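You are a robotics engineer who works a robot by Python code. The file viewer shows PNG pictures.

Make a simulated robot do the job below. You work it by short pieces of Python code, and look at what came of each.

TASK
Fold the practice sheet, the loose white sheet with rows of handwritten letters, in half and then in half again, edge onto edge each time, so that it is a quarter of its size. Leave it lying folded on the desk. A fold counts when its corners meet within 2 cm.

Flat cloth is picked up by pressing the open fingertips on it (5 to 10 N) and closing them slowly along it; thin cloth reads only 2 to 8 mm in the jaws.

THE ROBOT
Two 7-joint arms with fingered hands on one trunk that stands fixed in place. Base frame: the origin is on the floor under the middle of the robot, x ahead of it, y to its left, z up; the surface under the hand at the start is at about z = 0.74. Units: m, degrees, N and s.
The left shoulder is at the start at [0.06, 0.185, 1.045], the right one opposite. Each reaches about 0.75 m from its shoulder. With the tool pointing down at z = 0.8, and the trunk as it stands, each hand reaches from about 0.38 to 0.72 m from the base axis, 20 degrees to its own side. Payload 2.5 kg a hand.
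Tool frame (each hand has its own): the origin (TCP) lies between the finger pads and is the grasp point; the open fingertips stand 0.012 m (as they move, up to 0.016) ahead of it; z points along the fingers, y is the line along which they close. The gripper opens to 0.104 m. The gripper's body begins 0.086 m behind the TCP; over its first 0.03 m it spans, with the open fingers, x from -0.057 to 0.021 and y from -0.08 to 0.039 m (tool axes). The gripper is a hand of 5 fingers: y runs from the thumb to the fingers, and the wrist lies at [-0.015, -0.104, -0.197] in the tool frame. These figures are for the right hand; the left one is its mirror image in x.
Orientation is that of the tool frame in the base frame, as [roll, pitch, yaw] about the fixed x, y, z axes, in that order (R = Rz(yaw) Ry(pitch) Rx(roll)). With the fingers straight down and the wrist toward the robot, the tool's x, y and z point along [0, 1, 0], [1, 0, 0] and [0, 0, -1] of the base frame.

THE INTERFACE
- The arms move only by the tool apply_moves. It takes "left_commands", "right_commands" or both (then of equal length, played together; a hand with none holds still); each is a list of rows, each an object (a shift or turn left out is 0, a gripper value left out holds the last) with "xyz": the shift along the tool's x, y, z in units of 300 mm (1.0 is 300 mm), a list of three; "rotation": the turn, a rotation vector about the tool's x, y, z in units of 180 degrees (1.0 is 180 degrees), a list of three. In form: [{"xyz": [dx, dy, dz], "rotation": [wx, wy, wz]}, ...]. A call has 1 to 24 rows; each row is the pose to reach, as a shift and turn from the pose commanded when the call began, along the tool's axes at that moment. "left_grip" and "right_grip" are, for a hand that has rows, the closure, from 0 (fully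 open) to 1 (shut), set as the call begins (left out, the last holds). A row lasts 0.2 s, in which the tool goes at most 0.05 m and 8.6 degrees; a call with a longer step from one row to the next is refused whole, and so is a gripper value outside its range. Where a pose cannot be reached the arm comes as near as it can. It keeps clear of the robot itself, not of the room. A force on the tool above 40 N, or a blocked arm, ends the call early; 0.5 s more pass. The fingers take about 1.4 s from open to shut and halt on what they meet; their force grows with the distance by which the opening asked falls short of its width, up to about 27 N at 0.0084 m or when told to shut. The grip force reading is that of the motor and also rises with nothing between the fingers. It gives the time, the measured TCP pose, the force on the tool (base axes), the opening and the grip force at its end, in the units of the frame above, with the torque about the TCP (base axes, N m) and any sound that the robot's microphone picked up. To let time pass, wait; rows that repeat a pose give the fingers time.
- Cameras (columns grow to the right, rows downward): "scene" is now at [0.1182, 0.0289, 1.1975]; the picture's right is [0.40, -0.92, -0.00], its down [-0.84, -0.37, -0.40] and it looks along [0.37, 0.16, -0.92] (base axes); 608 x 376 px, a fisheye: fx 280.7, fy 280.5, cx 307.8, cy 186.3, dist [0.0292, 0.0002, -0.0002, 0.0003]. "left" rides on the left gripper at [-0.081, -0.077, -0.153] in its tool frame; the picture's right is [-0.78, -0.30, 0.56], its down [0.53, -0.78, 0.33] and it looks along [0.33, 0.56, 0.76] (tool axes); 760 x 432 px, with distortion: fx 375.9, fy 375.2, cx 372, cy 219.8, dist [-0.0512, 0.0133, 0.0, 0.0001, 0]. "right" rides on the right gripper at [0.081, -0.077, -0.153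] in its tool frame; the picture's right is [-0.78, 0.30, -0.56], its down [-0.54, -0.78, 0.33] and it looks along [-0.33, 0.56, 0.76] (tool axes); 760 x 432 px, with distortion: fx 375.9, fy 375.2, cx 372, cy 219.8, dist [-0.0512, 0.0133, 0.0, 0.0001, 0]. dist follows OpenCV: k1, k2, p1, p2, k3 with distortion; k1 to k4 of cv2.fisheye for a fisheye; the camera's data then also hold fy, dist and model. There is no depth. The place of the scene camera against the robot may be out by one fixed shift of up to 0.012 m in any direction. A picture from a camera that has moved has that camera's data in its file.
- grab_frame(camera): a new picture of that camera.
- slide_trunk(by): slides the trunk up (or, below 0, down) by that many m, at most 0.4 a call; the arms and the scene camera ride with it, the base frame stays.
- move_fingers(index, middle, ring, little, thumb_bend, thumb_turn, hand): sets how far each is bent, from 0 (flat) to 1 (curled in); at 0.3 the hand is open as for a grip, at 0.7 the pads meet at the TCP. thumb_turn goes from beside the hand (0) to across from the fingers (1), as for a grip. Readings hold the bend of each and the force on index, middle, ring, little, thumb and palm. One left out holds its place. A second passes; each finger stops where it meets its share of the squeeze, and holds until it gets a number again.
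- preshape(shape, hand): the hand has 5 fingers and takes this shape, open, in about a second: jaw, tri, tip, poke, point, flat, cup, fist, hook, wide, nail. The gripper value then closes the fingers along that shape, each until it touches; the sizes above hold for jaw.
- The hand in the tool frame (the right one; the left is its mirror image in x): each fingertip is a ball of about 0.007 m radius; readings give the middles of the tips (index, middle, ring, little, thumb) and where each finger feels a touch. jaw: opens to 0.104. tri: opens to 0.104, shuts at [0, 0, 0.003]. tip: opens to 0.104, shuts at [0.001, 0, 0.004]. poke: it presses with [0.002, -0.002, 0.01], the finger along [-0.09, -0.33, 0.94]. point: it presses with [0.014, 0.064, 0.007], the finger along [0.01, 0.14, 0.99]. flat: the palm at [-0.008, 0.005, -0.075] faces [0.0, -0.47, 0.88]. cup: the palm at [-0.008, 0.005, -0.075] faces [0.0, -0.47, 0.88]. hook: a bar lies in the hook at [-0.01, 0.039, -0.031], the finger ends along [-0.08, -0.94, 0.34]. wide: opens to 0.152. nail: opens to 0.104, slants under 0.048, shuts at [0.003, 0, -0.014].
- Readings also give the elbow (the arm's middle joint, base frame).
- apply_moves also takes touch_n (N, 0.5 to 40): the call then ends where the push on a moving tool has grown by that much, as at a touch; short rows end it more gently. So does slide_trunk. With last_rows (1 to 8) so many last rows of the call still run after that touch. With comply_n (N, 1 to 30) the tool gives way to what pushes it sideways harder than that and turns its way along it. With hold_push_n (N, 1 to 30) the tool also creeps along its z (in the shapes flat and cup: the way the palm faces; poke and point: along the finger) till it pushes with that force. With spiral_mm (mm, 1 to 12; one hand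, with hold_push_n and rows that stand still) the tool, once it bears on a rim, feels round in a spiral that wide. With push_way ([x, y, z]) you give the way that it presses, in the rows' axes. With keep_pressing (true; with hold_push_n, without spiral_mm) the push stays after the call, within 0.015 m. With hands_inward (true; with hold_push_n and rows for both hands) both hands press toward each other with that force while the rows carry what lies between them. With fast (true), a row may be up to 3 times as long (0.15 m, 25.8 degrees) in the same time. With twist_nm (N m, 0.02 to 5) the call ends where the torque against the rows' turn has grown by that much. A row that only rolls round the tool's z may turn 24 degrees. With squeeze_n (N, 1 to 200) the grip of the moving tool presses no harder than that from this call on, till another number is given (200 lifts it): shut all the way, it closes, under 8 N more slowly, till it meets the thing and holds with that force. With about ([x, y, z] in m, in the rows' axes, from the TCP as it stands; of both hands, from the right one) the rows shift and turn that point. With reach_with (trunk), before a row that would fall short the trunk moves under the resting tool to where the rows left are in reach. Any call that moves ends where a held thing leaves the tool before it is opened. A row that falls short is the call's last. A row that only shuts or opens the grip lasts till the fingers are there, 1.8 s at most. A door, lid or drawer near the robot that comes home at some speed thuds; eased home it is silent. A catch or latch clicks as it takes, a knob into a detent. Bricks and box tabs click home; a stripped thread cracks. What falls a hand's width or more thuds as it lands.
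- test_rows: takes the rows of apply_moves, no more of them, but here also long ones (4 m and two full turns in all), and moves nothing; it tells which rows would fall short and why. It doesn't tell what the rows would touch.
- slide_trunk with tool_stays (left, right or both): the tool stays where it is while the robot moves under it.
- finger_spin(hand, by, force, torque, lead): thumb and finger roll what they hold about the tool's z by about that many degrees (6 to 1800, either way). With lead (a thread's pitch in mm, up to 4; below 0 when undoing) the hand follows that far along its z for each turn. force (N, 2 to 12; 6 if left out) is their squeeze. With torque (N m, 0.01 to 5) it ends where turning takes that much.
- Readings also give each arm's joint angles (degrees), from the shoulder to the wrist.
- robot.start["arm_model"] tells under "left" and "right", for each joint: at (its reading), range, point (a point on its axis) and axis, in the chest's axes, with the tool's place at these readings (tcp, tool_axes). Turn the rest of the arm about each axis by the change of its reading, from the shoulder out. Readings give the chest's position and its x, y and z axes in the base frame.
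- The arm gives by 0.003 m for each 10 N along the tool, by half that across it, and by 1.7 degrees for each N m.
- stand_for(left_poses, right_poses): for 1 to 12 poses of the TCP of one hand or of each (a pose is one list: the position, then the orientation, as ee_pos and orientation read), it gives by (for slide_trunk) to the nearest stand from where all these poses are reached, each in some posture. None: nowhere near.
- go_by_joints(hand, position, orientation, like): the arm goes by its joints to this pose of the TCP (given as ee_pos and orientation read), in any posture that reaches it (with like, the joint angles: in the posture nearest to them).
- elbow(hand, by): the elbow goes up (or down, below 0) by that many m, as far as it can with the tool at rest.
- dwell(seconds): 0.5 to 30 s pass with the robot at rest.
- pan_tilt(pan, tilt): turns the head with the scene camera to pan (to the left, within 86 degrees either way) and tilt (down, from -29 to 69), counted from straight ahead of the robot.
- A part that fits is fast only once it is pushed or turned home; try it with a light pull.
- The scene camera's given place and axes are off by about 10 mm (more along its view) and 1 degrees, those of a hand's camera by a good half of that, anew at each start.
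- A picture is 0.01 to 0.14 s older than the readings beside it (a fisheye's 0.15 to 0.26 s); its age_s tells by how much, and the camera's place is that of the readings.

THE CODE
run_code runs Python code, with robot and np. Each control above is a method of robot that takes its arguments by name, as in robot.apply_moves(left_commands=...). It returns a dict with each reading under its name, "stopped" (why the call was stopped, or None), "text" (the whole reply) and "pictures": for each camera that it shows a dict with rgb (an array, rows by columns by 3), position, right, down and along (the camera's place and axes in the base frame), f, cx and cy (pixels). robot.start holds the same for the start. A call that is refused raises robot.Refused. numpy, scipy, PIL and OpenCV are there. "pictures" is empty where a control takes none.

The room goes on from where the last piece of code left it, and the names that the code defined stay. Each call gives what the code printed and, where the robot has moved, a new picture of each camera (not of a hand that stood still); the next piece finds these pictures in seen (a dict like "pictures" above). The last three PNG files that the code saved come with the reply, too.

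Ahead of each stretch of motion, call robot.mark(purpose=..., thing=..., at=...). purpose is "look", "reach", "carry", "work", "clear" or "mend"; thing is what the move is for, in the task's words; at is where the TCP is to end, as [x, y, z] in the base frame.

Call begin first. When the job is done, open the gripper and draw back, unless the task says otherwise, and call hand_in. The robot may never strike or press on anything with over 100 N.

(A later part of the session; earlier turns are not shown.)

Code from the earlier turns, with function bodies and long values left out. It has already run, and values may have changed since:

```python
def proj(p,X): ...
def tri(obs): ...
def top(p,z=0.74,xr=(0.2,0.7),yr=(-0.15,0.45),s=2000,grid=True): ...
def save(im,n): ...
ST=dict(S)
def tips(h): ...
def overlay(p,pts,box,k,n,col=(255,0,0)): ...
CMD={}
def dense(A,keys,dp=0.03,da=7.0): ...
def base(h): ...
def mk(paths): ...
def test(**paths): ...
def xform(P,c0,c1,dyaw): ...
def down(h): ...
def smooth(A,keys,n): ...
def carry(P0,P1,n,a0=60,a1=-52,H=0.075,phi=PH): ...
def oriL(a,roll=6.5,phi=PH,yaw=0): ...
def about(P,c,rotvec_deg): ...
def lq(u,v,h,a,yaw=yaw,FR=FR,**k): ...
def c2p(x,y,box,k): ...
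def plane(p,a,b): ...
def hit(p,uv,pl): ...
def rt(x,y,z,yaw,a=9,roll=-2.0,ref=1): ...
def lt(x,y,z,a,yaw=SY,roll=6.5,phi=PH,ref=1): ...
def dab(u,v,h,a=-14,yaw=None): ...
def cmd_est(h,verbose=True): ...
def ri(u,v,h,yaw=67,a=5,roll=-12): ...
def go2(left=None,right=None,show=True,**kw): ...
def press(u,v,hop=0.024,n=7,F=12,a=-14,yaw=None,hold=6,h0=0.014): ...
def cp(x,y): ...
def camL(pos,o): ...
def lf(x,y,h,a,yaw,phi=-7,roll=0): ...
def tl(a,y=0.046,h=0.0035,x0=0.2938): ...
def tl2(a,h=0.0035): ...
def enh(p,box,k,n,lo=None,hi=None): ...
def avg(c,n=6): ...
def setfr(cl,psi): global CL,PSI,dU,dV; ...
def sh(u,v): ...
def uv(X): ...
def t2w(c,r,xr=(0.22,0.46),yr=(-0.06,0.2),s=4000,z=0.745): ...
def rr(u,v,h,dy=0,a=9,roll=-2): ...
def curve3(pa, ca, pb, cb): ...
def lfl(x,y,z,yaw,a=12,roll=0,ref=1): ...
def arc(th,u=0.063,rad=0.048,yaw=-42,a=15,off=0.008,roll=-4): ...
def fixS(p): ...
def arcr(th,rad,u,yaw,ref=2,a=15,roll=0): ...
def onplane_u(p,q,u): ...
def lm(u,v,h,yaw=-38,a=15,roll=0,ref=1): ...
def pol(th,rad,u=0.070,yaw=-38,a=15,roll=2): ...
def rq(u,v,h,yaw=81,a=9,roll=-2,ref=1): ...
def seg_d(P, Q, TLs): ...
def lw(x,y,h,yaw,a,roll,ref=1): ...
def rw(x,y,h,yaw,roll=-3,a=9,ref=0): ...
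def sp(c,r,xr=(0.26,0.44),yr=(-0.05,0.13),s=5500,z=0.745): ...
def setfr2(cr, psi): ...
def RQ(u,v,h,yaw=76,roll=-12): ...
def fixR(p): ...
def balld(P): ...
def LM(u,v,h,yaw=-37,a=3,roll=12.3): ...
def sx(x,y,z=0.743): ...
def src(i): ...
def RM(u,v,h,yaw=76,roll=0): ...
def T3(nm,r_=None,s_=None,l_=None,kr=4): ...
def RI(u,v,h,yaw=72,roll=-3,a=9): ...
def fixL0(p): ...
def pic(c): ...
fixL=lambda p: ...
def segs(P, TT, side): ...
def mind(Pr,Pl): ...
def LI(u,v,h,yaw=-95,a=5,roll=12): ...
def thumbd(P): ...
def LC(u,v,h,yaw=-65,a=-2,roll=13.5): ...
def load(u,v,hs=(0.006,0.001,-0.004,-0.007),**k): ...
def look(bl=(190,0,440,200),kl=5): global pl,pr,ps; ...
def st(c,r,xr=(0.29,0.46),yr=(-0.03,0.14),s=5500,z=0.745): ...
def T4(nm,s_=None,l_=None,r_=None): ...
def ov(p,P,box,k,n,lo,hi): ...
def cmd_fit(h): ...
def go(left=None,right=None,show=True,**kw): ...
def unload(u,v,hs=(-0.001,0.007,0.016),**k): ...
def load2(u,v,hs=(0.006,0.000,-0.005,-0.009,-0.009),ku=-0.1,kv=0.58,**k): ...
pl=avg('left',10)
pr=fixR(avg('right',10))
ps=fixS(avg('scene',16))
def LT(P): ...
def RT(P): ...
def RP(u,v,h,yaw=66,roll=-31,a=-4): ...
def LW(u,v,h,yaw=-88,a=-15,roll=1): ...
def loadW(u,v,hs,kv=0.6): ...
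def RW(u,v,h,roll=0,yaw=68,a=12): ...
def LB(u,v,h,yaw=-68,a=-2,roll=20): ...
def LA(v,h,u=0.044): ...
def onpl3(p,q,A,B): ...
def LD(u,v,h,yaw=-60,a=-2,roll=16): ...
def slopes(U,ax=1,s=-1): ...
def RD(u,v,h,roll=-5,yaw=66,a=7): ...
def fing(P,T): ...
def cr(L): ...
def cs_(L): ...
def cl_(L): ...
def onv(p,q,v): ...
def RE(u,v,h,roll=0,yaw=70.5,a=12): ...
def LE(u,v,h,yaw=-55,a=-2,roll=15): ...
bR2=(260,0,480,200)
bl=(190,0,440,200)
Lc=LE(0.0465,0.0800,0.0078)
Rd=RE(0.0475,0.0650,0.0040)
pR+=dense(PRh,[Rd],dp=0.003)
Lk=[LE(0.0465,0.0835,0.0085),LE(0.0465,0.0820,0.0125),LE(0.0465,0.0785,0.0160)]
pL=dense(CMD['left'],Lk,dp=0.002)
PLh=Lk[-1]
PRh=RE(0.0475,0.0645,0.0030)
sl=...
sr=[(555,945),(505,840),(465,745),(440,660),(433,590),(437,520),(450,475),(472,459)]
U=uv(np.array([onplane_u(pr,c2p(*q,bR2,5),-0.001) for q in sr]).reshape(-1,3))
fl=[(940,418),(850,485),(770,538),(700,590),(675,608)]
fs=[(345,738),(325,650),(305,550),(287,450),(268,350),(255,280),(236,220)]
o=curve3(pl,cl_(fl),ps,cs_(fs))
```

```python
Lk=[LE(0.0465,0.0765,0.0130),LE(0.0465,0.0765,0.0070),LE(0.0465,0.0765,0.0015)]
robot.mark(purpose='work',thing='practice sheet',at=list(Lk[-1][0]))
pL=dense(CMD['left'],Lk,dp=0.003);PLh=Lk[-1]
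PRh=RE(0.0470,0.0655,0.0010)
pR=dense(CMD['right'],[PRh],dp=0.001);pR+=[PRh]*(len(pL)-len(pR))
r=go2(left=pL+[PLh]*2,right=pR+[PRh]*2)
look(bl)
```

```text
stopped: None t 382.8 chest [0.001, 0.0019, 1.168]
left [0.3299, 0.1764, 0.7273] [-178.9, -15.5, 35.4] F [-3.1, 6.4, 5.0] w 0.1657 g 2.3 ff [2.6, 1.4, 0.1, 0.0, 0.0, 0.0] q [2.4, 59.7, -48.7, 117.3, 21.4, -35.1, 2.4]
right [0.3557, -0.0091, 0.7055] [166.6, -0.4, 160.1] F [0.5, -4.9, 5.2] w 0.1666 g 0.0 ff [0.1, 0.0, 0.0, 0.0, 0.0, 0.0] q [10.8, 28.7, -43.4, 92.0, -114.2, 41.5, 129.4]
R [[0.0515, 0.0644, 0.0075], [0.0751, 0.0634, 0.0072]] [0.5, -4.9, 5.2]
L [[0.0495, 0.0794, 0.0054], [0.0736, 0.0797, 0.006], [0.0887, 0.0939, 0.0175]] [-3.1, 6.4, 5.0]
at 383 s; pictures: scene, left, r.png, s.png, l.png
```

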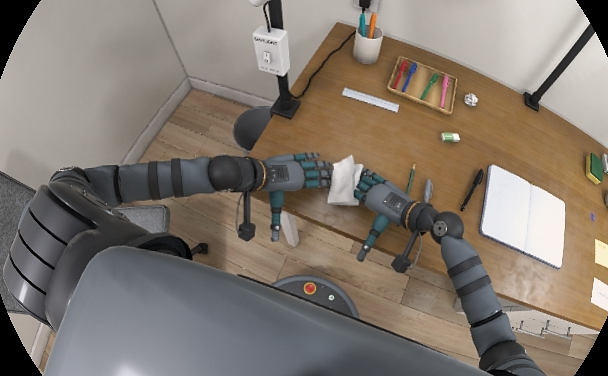

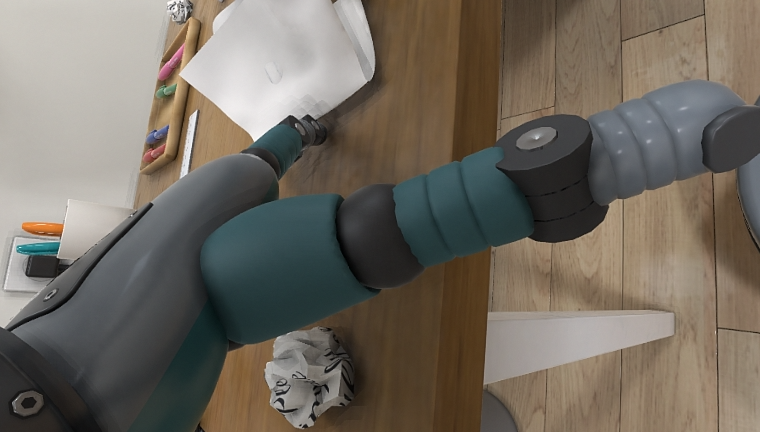

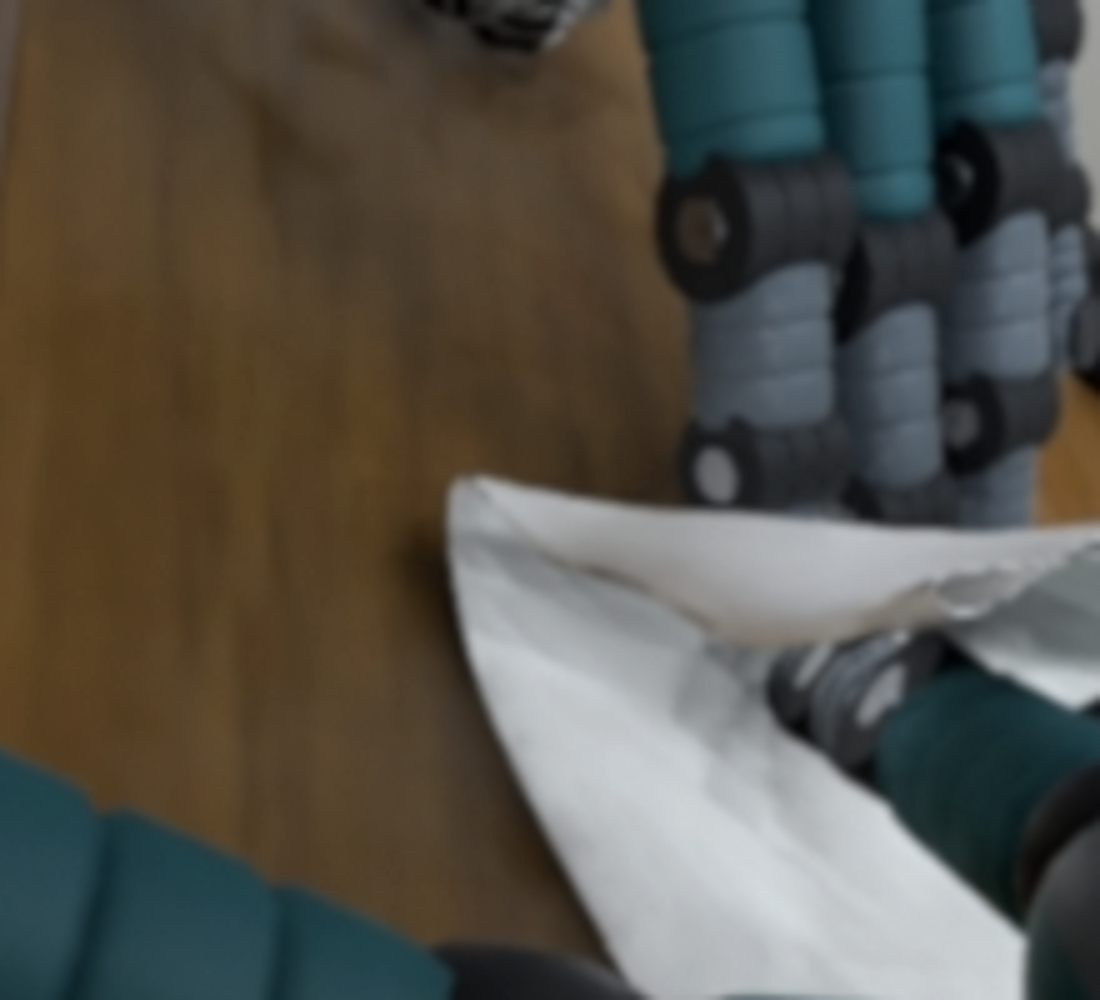

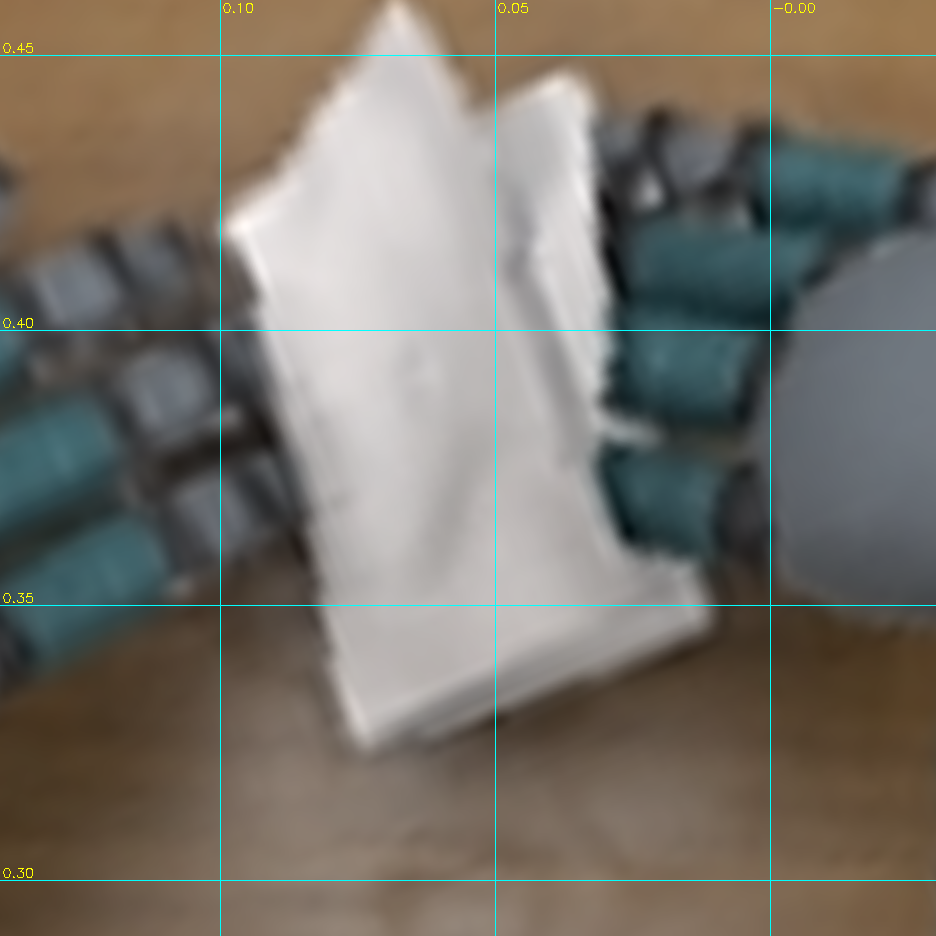

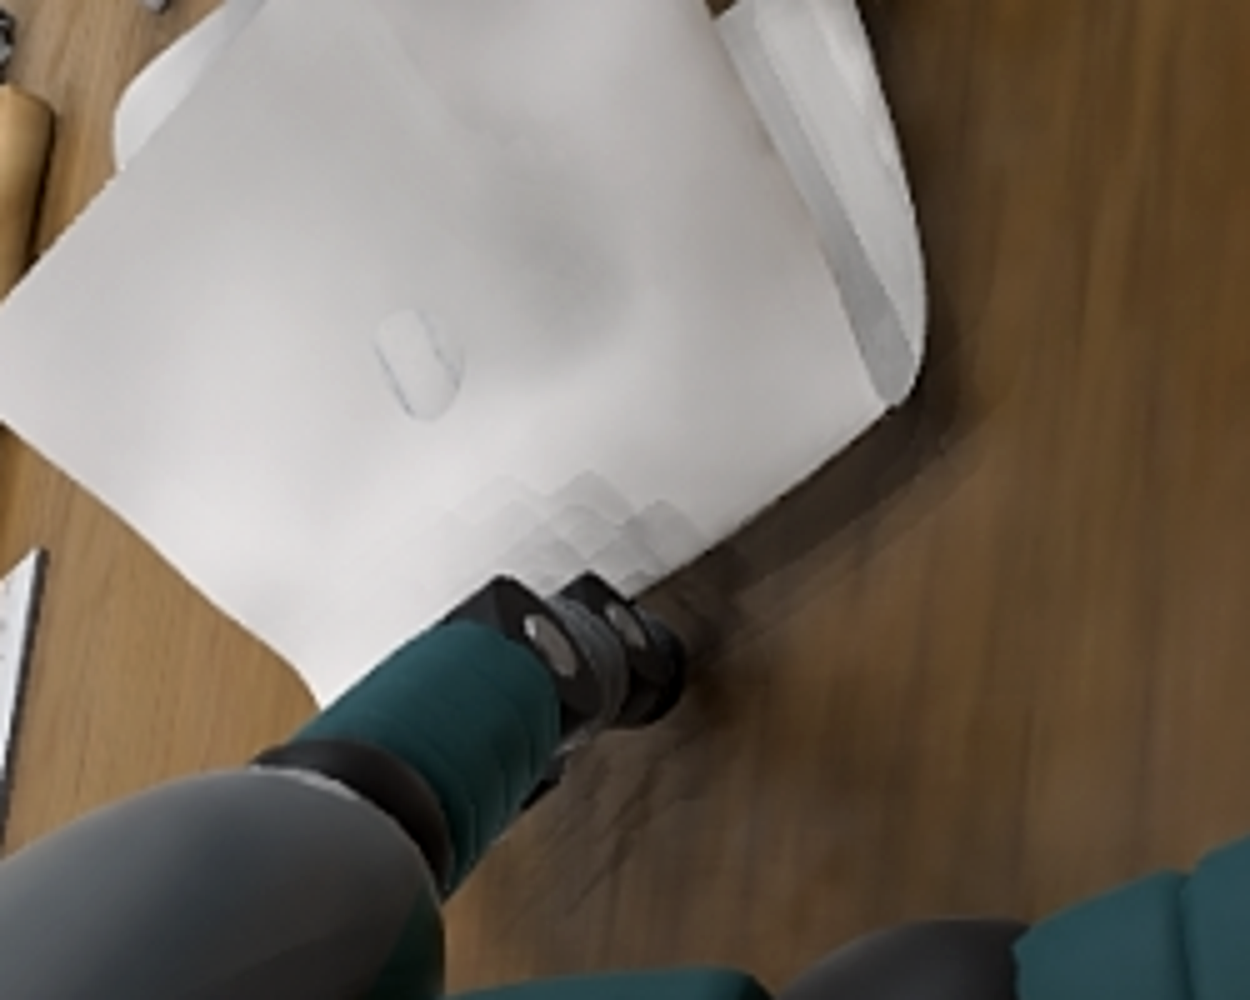

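```python
Lk=[LE(0.0470,0.0840,0.0075),LE(0.0470,0.0930,0.0100),LE(0.0470,0.0960,0.0180),LE(0.0470,0.0915,0.0250)]
robot.mark(purpose='work',thing='practice sheet',at=list(Lk[-1][0]))
pL=smooth(CMD['left'],Lk,7);PLh=Lk[-1]
PRh=RE(0.0480,0.0635,0.0045)
pR=dense(CMD['right'],[PRh],dp=0.002);pR+=[PRh]*(len(pL)-len(pR))
r=go2(left=pL+[PLh],right=pR+[PRh])
look(bl)
```

```text
stopped: stopped in row 6 (left hand): the held thing left the tool; the commanded pose is now the measured one t 384.3 chest [0.0026, 0.0025, 1.1682]
left [0.327, 0.1919, 0.7355] [-177.6, -15.5, 35.0] F [0.7, 0.7, 0.1] w 0.1655 g 0.1 ff [0.0, 0.0, 0.0, 0.0, 0.0, 0.0] q [2.2, 64.0, -48.2, 119.4, 23.9, -34.7, 2.4]
right [0.3566, -0.0096, 0.7066] [167.5, -0.3, 160.4] F [-0.4, 0.3, 1.5] w 0.1657 g 0.0 ff [0.1, 0.0, 0.0, 0.1, 0.0, 0.0] q [11.2, 28.7, -43.5, 92.6, -115.2, 42.5, 130.5]
stopped: None t 385.5 chest [0.0023, 0.0025, 1.1683]
left [0.3276, 0.189, 0.7484] [-178.2, -15.3, 35.0] F [-0.1, -0.7, 1.2] w 0.1662 g 0.0 ff [0.1, 0.0, 0.1, 0.0, 0.1, 0.0] q [2.9, 65.1, -47.7, 121.5, 25.1, -35.8, 2.8]
right [0.3566, -0.0093, 0.7057] [167.0, -1.0, 160.4] F [-0.1, -0.7, 2.6] w 0.1658 g 0.0 ff [0.1, 0.0, 0.0, 0.0, 0.0, 0.0] q [11.3, 28.5, -43.4, 91.5, -113.2, 42.4, 128.9]
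R [[0.0496, 0.0643, 0.0065], [0.0754, 0.0643, 0.0069]] [-0.1, -0.7, 2.6]
L [[0.0484, 0.0901, 0.0272], [0.0729, 0.0927, 0.0247], [0.0887, 0.1062, 0.0373]] [-0.1, -0.7, 1.2]
at 386 s; pictures: scene, left, r.png, s.png, l.png
```

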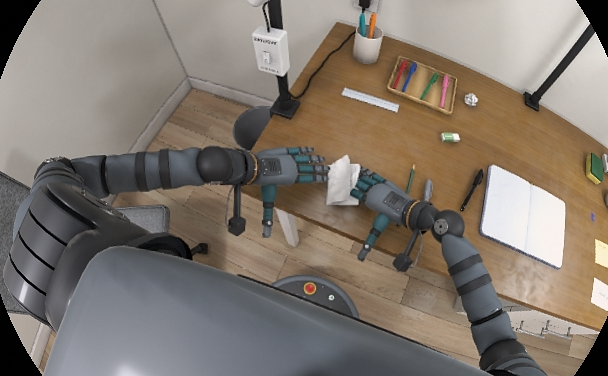

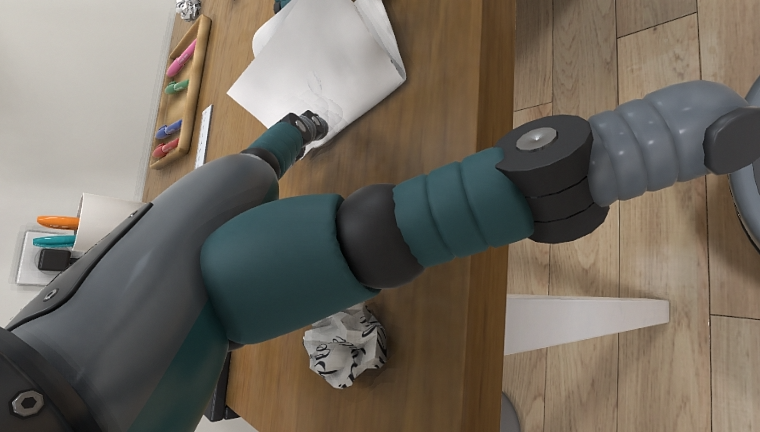

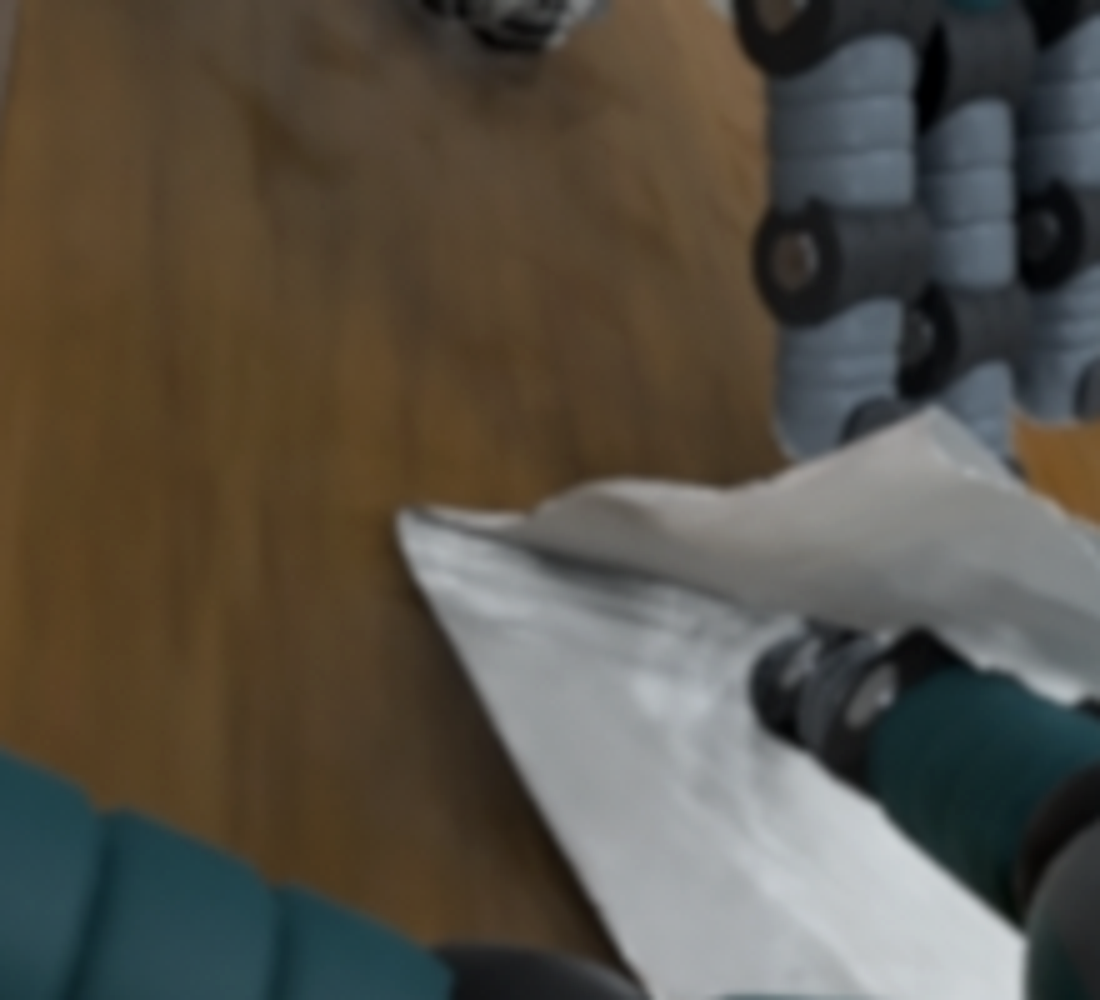

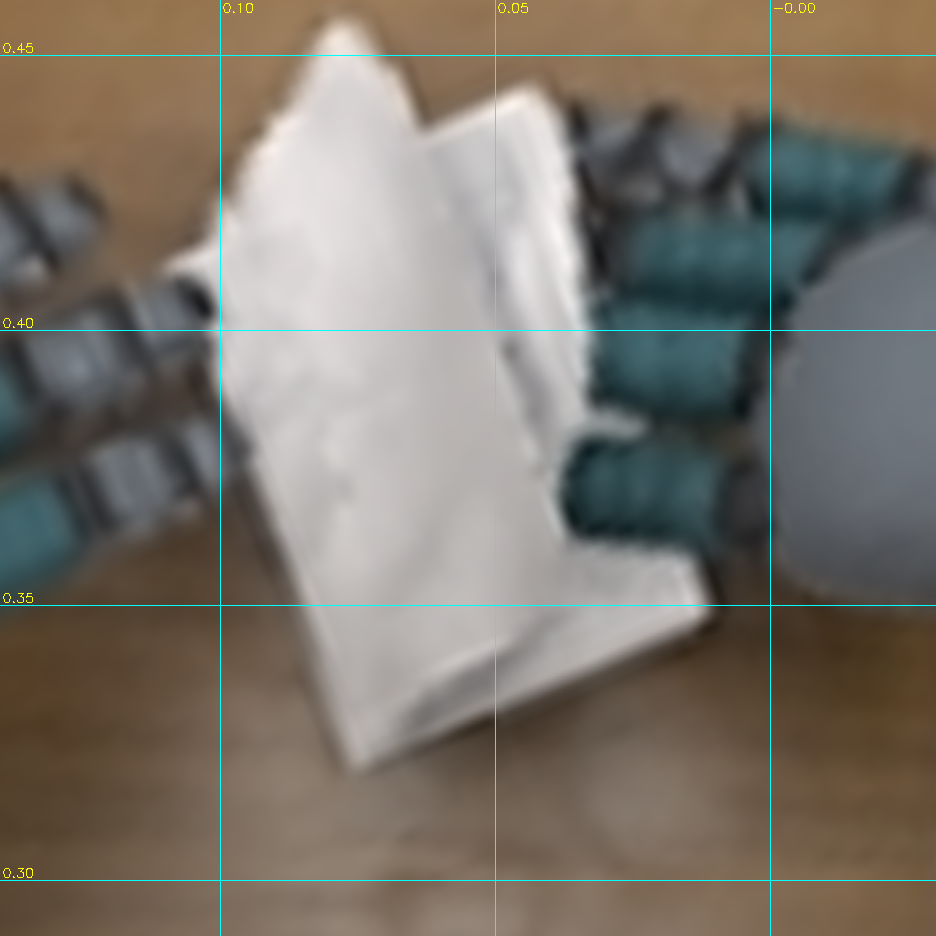

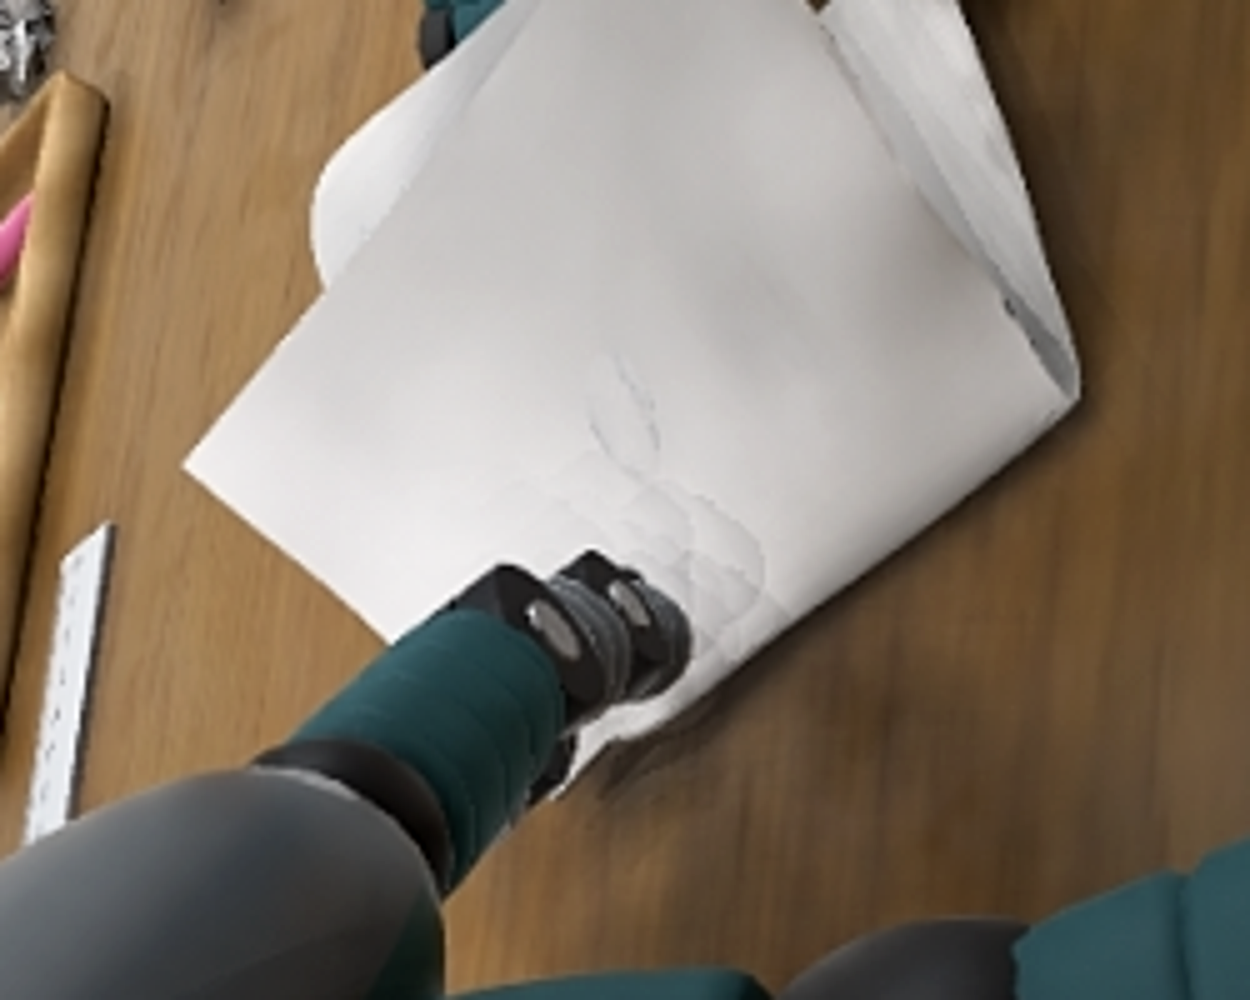

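```python
A_=T4('fold spine',s_=(357,768),l_=(1080,398),r_=(398,512))
B_=T4('fold far',s_=(165,268),l_=(555,797))
C_=T4('CR',s_=(710,610),l_=(950,-30))
T4('LL',s_=(340,15),l_=(185,467))
fl=[(1080,398),(980,485),(880,567),(780,640),(700,700),(640,738),(600,750)]
fs=[(357,768),(325,680),(290,570),(250,450),(215,360),(185,300),(165,268)]
o=curve3(pl,cl_(fl),ps,cs_(fs));print(np.round(np.c_[uv(o[:,:3]),o[:,3]],4))
d=o[5,:2]-o[0,:2];print(np.degrees(np.arctan2(d[1],d[0])))
```

```text
fold spine [-0.0023  0.0751  0.0029] [array([-0. , -0.8]), array([ 2.5, -1.7]), array([-0.4, -0.3])]
fold far [0.0874 0.0924 0.0124] [array([-0.1, -0.2]), array([ 0.5, -0.5])]
CR [0.0124 0.0066 0.0055] [array([-0.1, -0.4]), array([ 1.2, -0.9])]
LL [0.0985 0.0551 0.0606] [array([-0.4, -0.6]), array([ 1.6, -1.9])]
[[-0.0005  0.0752  0.0029  0.0242]
 [ 0.0153  0.0777  0.0026  0.0833]
 [ 0.0327  0.0799  0.0024  0.0183]
 [ 0.0503  0.0824  0.0036  0.0701]
 [ 0.0652  0.085   0.005   0.1074]
 [ 0.075   0.0874  0.0076  0.0438]
 [ 0.0787  0.0889  0.0113  0.0752]]
19.6484876298156
at 386 s; pictures: none, as the robot has not moved
```

```python
org=C_[:2].copy();setfr2(org,19.7);print(org,np.round(uv(o[:,:3]),4))
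def LE(u,v,h,yaw=-46.5,a=-2,roll=15.5): return LC(u,v,h,yaw,a,roll)
print(np.round(uv(tips('right'))[:2],4),np.round(uv(tips('left'))[:2],4))
Lk=[LE(0.047,0.0745,0.018),LE(0.046,0.0705,0.0125),LE(0.046,0.069,0.0100)]
print(LT(Lk[-1]).round(4).tolist(),[(balld(k),thumbd(k)) for k in Lk+[LE(0.046,0.068,0.002),LE(0.005,0.068,0.002),LE(0.066,0.068,0.002)]])
print(mind(PRh,Lk[-1]))
test(left=smooth(CMD['left'],Lk,5))
```

```text
[0.3497 0.0113] [[-0.0018  0.0698  0.0029]
 [ 0.0142  0.0698  0.0026]
 [ 0.0318  0.0691  0.0024]
 [ 0.0496  0.0688  0.0036]
 [ 0.0646  0.069   0.005 ]
 [ 0.0748  0.0697  0.0076]
 [ 0.0786  0.0706  0.0113]]
[[0.046  0.051  0.0065]
 [0.0714 0.0469 0.0069]] [[0.0489 0.0767 0.0272]
 [0.0735 0.0754 0.0247]]
[[0.046, 0.069, 0.01], [0.0722, 0.0685, 0.0107], [0.0868, 0.0852, 0.0212], [0.0941, 0.1121, 0.0386], [-0.1095, 0.1472, 0.0482]] [(np.float64(0.075), np.float64(0.115)), (np.float64(0.074), np.float64(0.114)), (np.float64(0.073), np.float64(0.113)), (np.float64(0.069), np.float64(0.11)), (np.float64(0.075), np.float64(0.146)), (np.float64(0.071), np.float64(0.094))]
(0.0194, 0, 0)
every row is in reach
left fingertips at the last pose, as now bent (base frame): [[0.371, 0.092, 0.75], [0.394, 0.101, 0.749], [0.403, 0.12, 0.761], [0.401, 0.147, 0.78], [0.196, 0.117, 0.787]]
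at 386 s; pictures: scene
```

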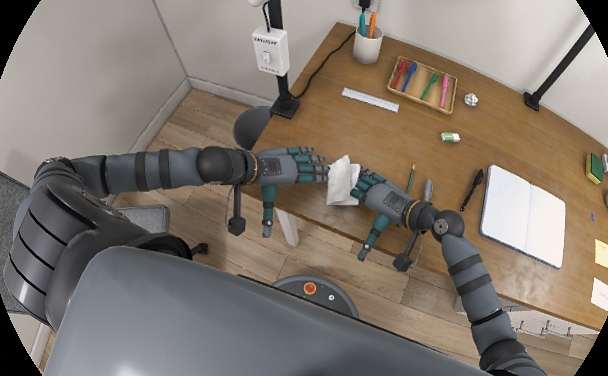

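```python
Lk=[LE(0.047,0.0745,0.018),LE(0.0455,0.0705,0.0120),LE(0.0450,0.0685,0.0088)]
pL=smooth(CMD['left'],Lk,5)+[Lk[-1]];n0=len(pL)
u0=0.045
Rk=[RE(u0,0.047,0.0105),RE(u0-0.002,0.030,0.0125),RE(u0-0.004,0.005,0.0135),RE(u0-0.004,-0.022,0.0135)]
pR=[PRh]*n0+smooth(PRh,Rk,12)
Lp=LE(0.045,0.0670,0.0060)
pL+=[Lk[-1]]*6+dense(Lk[-1],[Lp],dp=0.001);pL+=[Lp]*(len(pR)-len(pL))
PLh=Lp;PRh=Rk[-1]
robot.mark(purpose='work',thing='practice sheet',at=list(Lp[0]))
r=go2(left=pL+[PLh],right=pR+[PRh])
look(bl)
```

```text
stopped: None t 389.6 chest [0.0025, 0.002, 1.1682]
left [0.3168, 0.1722, 0.729] [-178.3, -15.5, 43.7] F [-1.4, 1.0, 1.4] w 0.1659 g 1.1 ff [0.2, 1.1, 0.0, 0.0, 0.0, 0.0] q [-4.7, 56.0, -44.2, 121.7, 9.5, -43.2, 14.0]
right [0.379, -0.08, 0.7131] [167.5, -1.0, 160.5] F [0.6, -0.2, -0.4] w 0.165 g 0.0 ff [0.0, 0.1, 0.0, 0.0, 0.0, 0.0] q [12.5, 36.0, -37.9, 88.5, -99.0, 46.5, 117.4]
R [[0.0418, -0.0236, 0.0107], [0.0679, -0.0274, 0.0114]] [0.6, -0.2, -0.4]
L [[0.0477, 0.0671, 0.0079], [0.0716, 0.0679, 0.0058], [0.0881, 0.0828, 0.0182]] [-1.4, 1.0, 1.4]
at 390 s; pictures: scene, right, left, r.png, s.png, l.png
```

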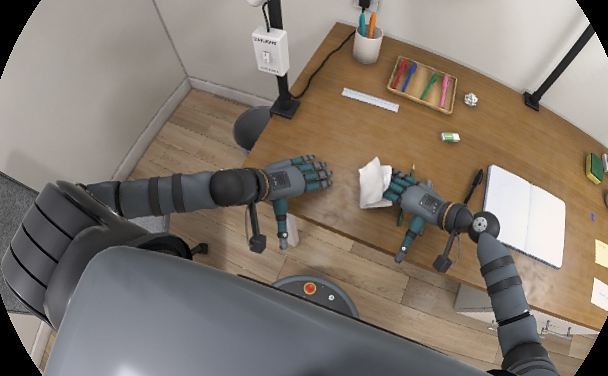

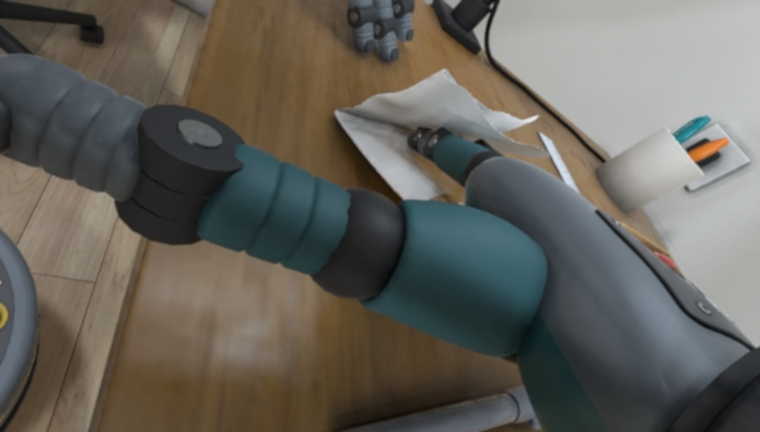

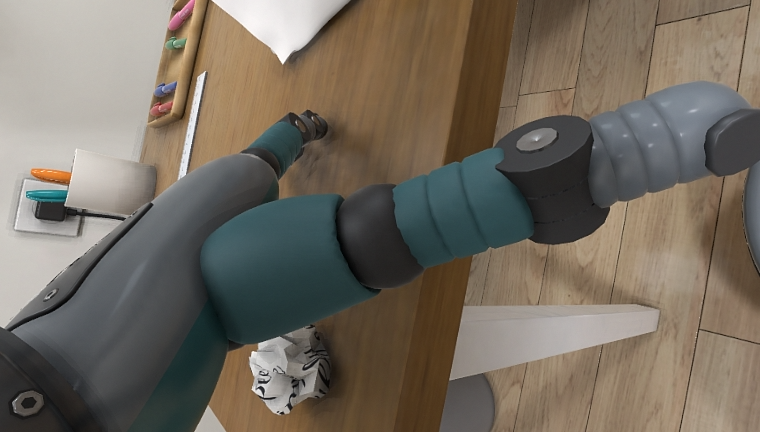

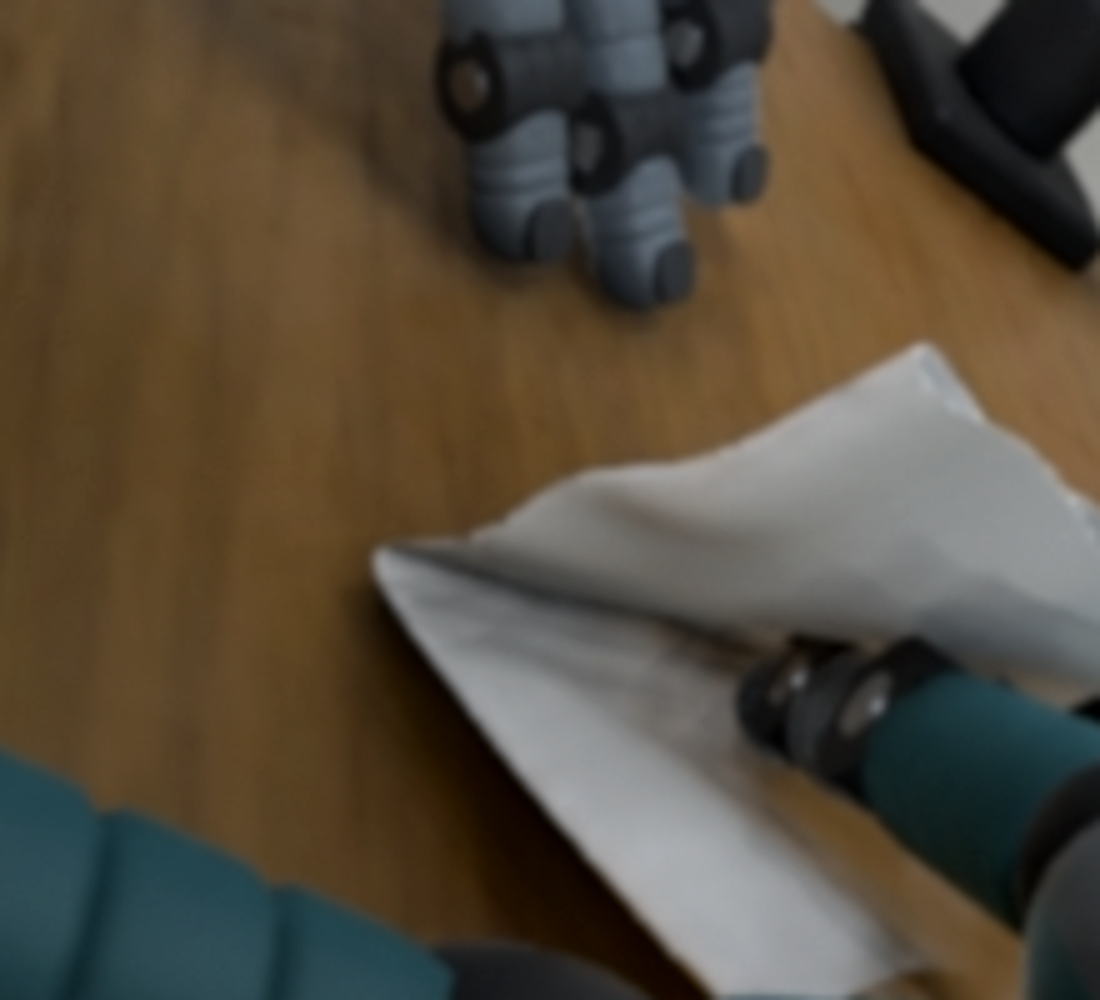

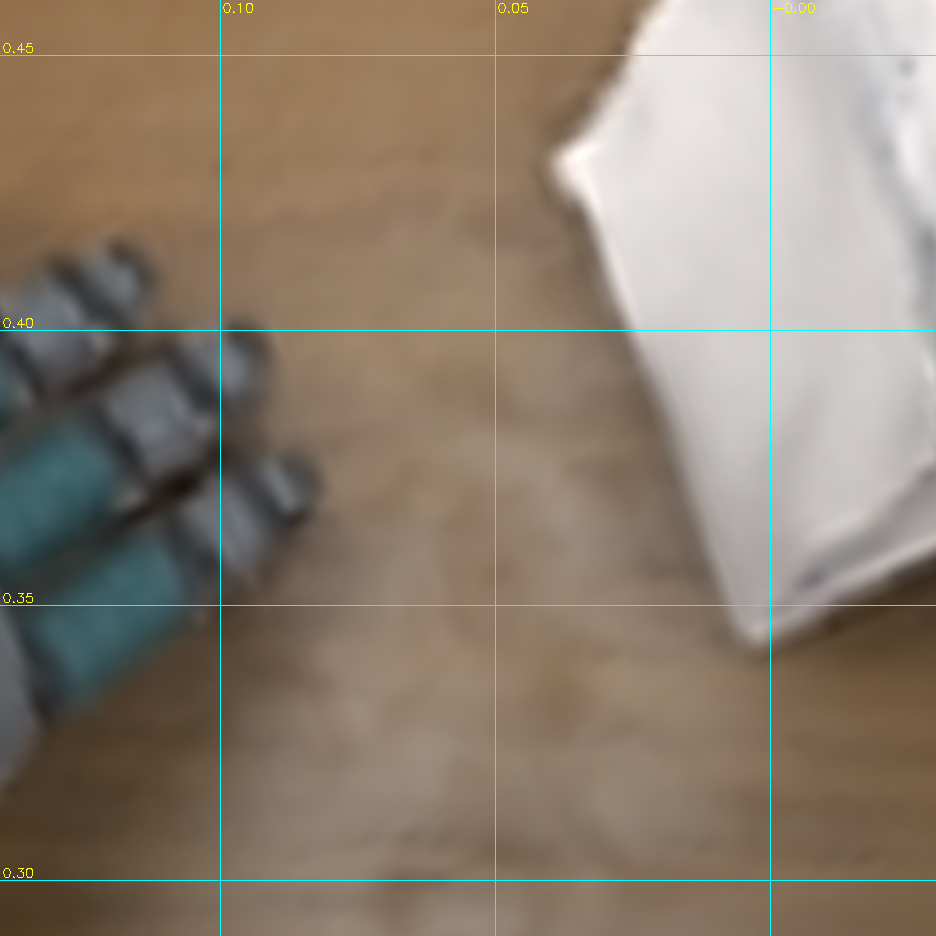

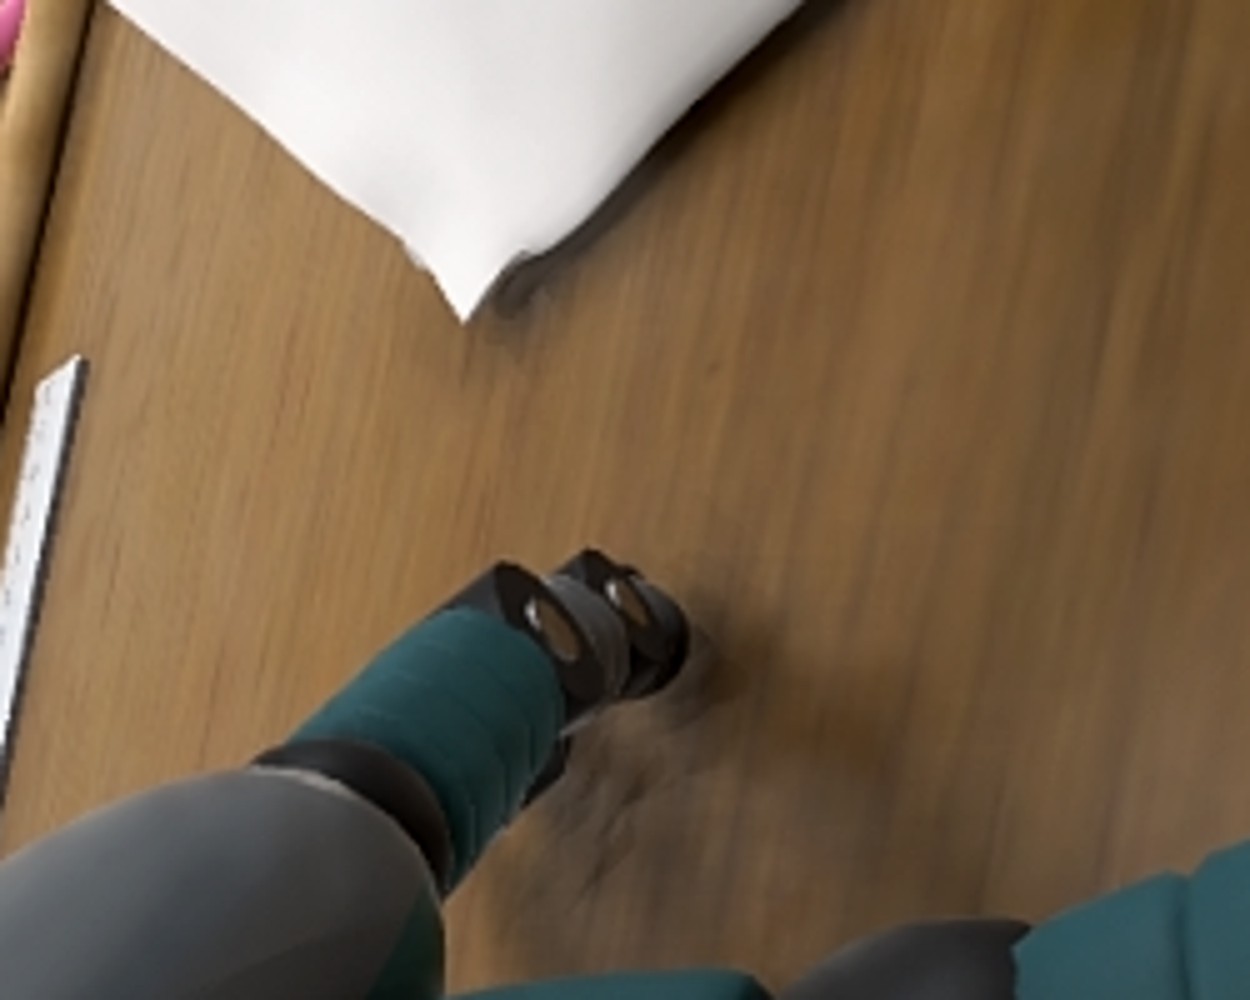

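```python
def st(c,r,z=0.745): return proj(ps,[XR[1]-r/5500,YR[1]-c/5500,z])[0]
XR=(0.31,0.50);YR=(-0.11,0.06)
save(top(ps,0.745,XR,YR,5500),'s.png')
enh(pr,(300,40,580,220),4,'r2.png',20,255)
enh(pl,(180,0,400,100),5,'l2.png',20,255)
```

```text
at 390 s; pictures: s.png, r2.png, l2.png
```

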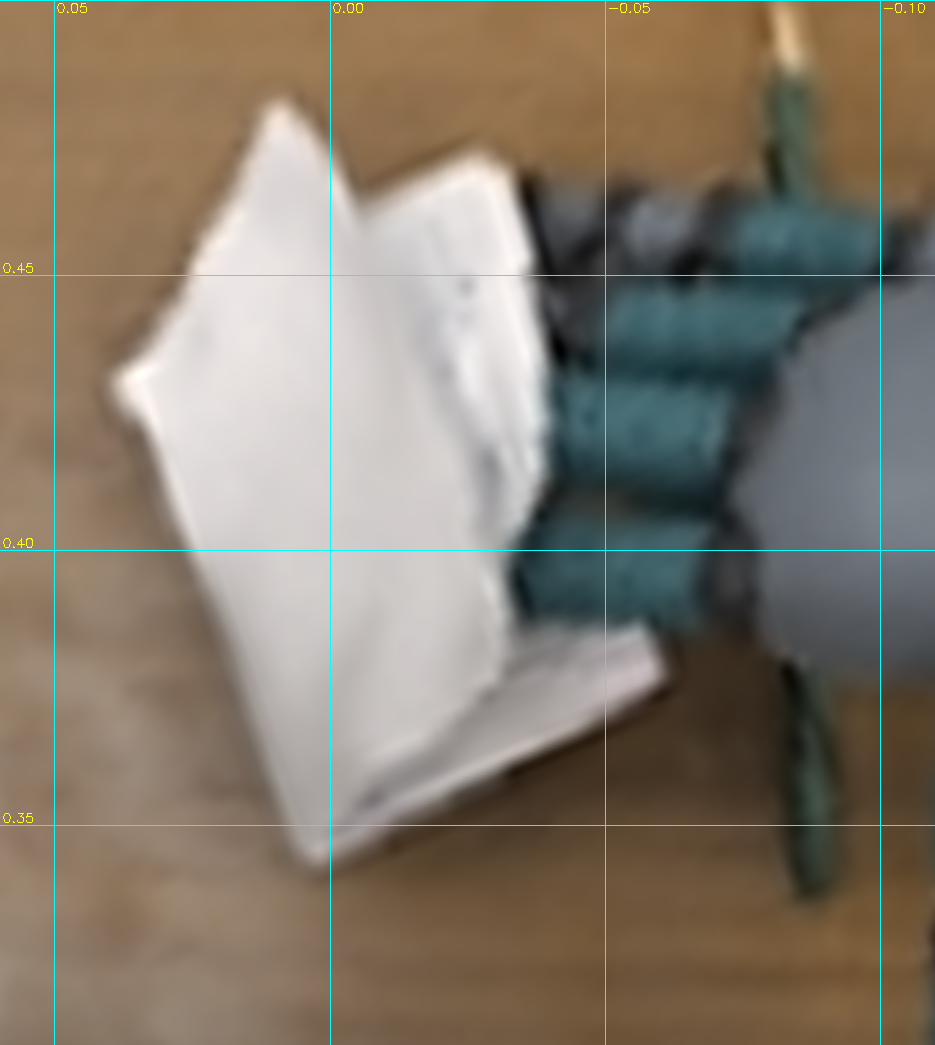

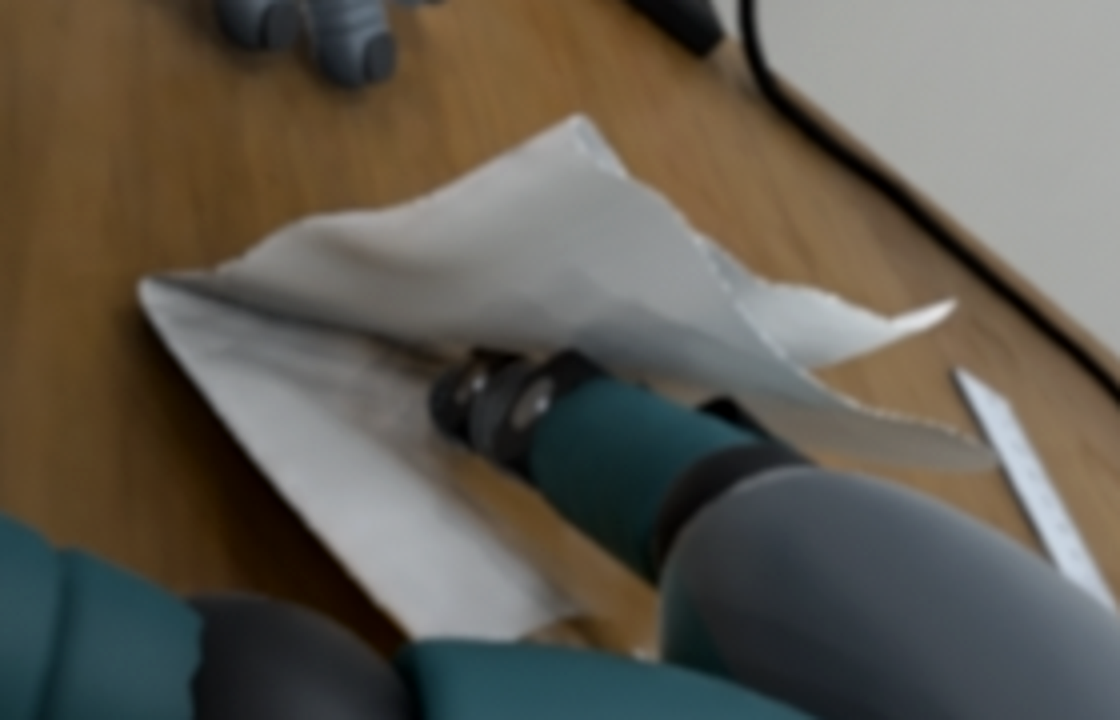

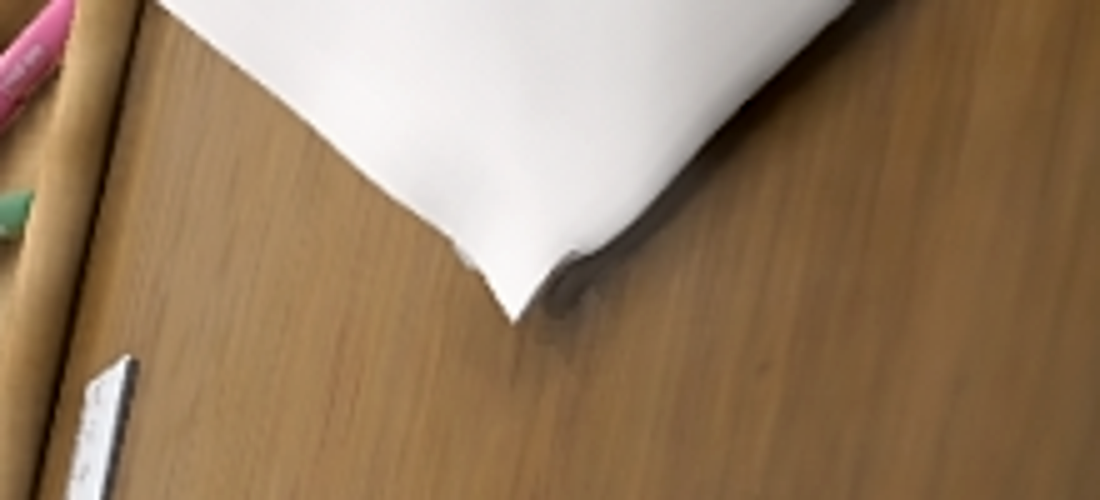

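```python
B2=(300,40,580,220);B3=(180,0,400,100)
def T5(nm,s_=None,r_=None,l_=None):
    obs=[]
    if s_: obs.append((ps,st(*s_)))
    if r_: obs.append((pr,c2p(*r_,B2,4)))
    if l_: obs.append((pl,c2p(*l_,B3,5)))
    X,e=tri(obs);print(nm,np.round(uv(X)[0],4),e);return X
A_=T5('fold spine',(315,862),(145,280))
T5('CL',(497,685),(580,117))
T5('LL',(278,100),(955,302))
T5('fold far',(112,380),None,(515,322))
T5('UL',(485,152),(1000,462))
o=curve3(pr,[c2p(*q,B2,4) for q in [(145,285),(200,380),(270,480),(340,560),(410,640)]],ps,[st(*q) for q in [(315,865),(400,820),(500,770),(600,715),(668,680)]]);print(np.round(np.c_[uv(o[:,:3]),o[:,3]],4))
o=curve3(pr,[c2p(*q,B2,4) for q in [(145,280),(220,268),(300,218),(400,207),(490,160),(580,117)]],ps,[st(*q) for q in [(315,862),(345,800),(380,765),(440,730),(497,685),(510,640)]]);print(np.round(np.c_[uv(o[:,:3]),o[:,3]],4))
```

```text
fold spine [-0.0086 -0.0063  0.0067] [array([ 0.3, -0.4]), array([-2. , -0.6])]
CL [-0.0097 -0.0362  0.0632] [array([ 1.3, -1.2]), array([-8.4, -3. ])]
LL [ 0.0921 -0.0347  0.0621] [array([ 1. , -0.6]), array([-4.3, -1.8])]
fold far [0.0831 0.0001 0.0103] [array([0., 0.]), array([-0.1,  0.1])]
UL [ 0.0738 -0.0645  0.0592] [array([ 1. , -0.5]), array([-4.2, -1.9])]
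[[-0.0101 -0.0096  0.0086  0.042 ]
 [-0.008  -0.0248  0.0086  0.0037]
 [-0.0067 -0.0418  0.0109  0.0705]
 [-0.0056 -0.0558  0.0144  0.0754]
 [-0.0048 -0.069   0.0177  0.024 ]]
[[-0.0081 -0.0072  0.0074  0.0443]
 [-0.0046 -0.0125  0.0162  0.0377]
 [-0.0058 -0.0183  0.0305  0.0003]
 [-0.0076 -0.0296  0.0432  0.0333]
 [-0.0093 -0.0355  0.0553  0.022 ]
 [-0.0066 -0.0378  0.0643  0.2289]]
at 390 s; pictures: none, as the robot has not moved
```

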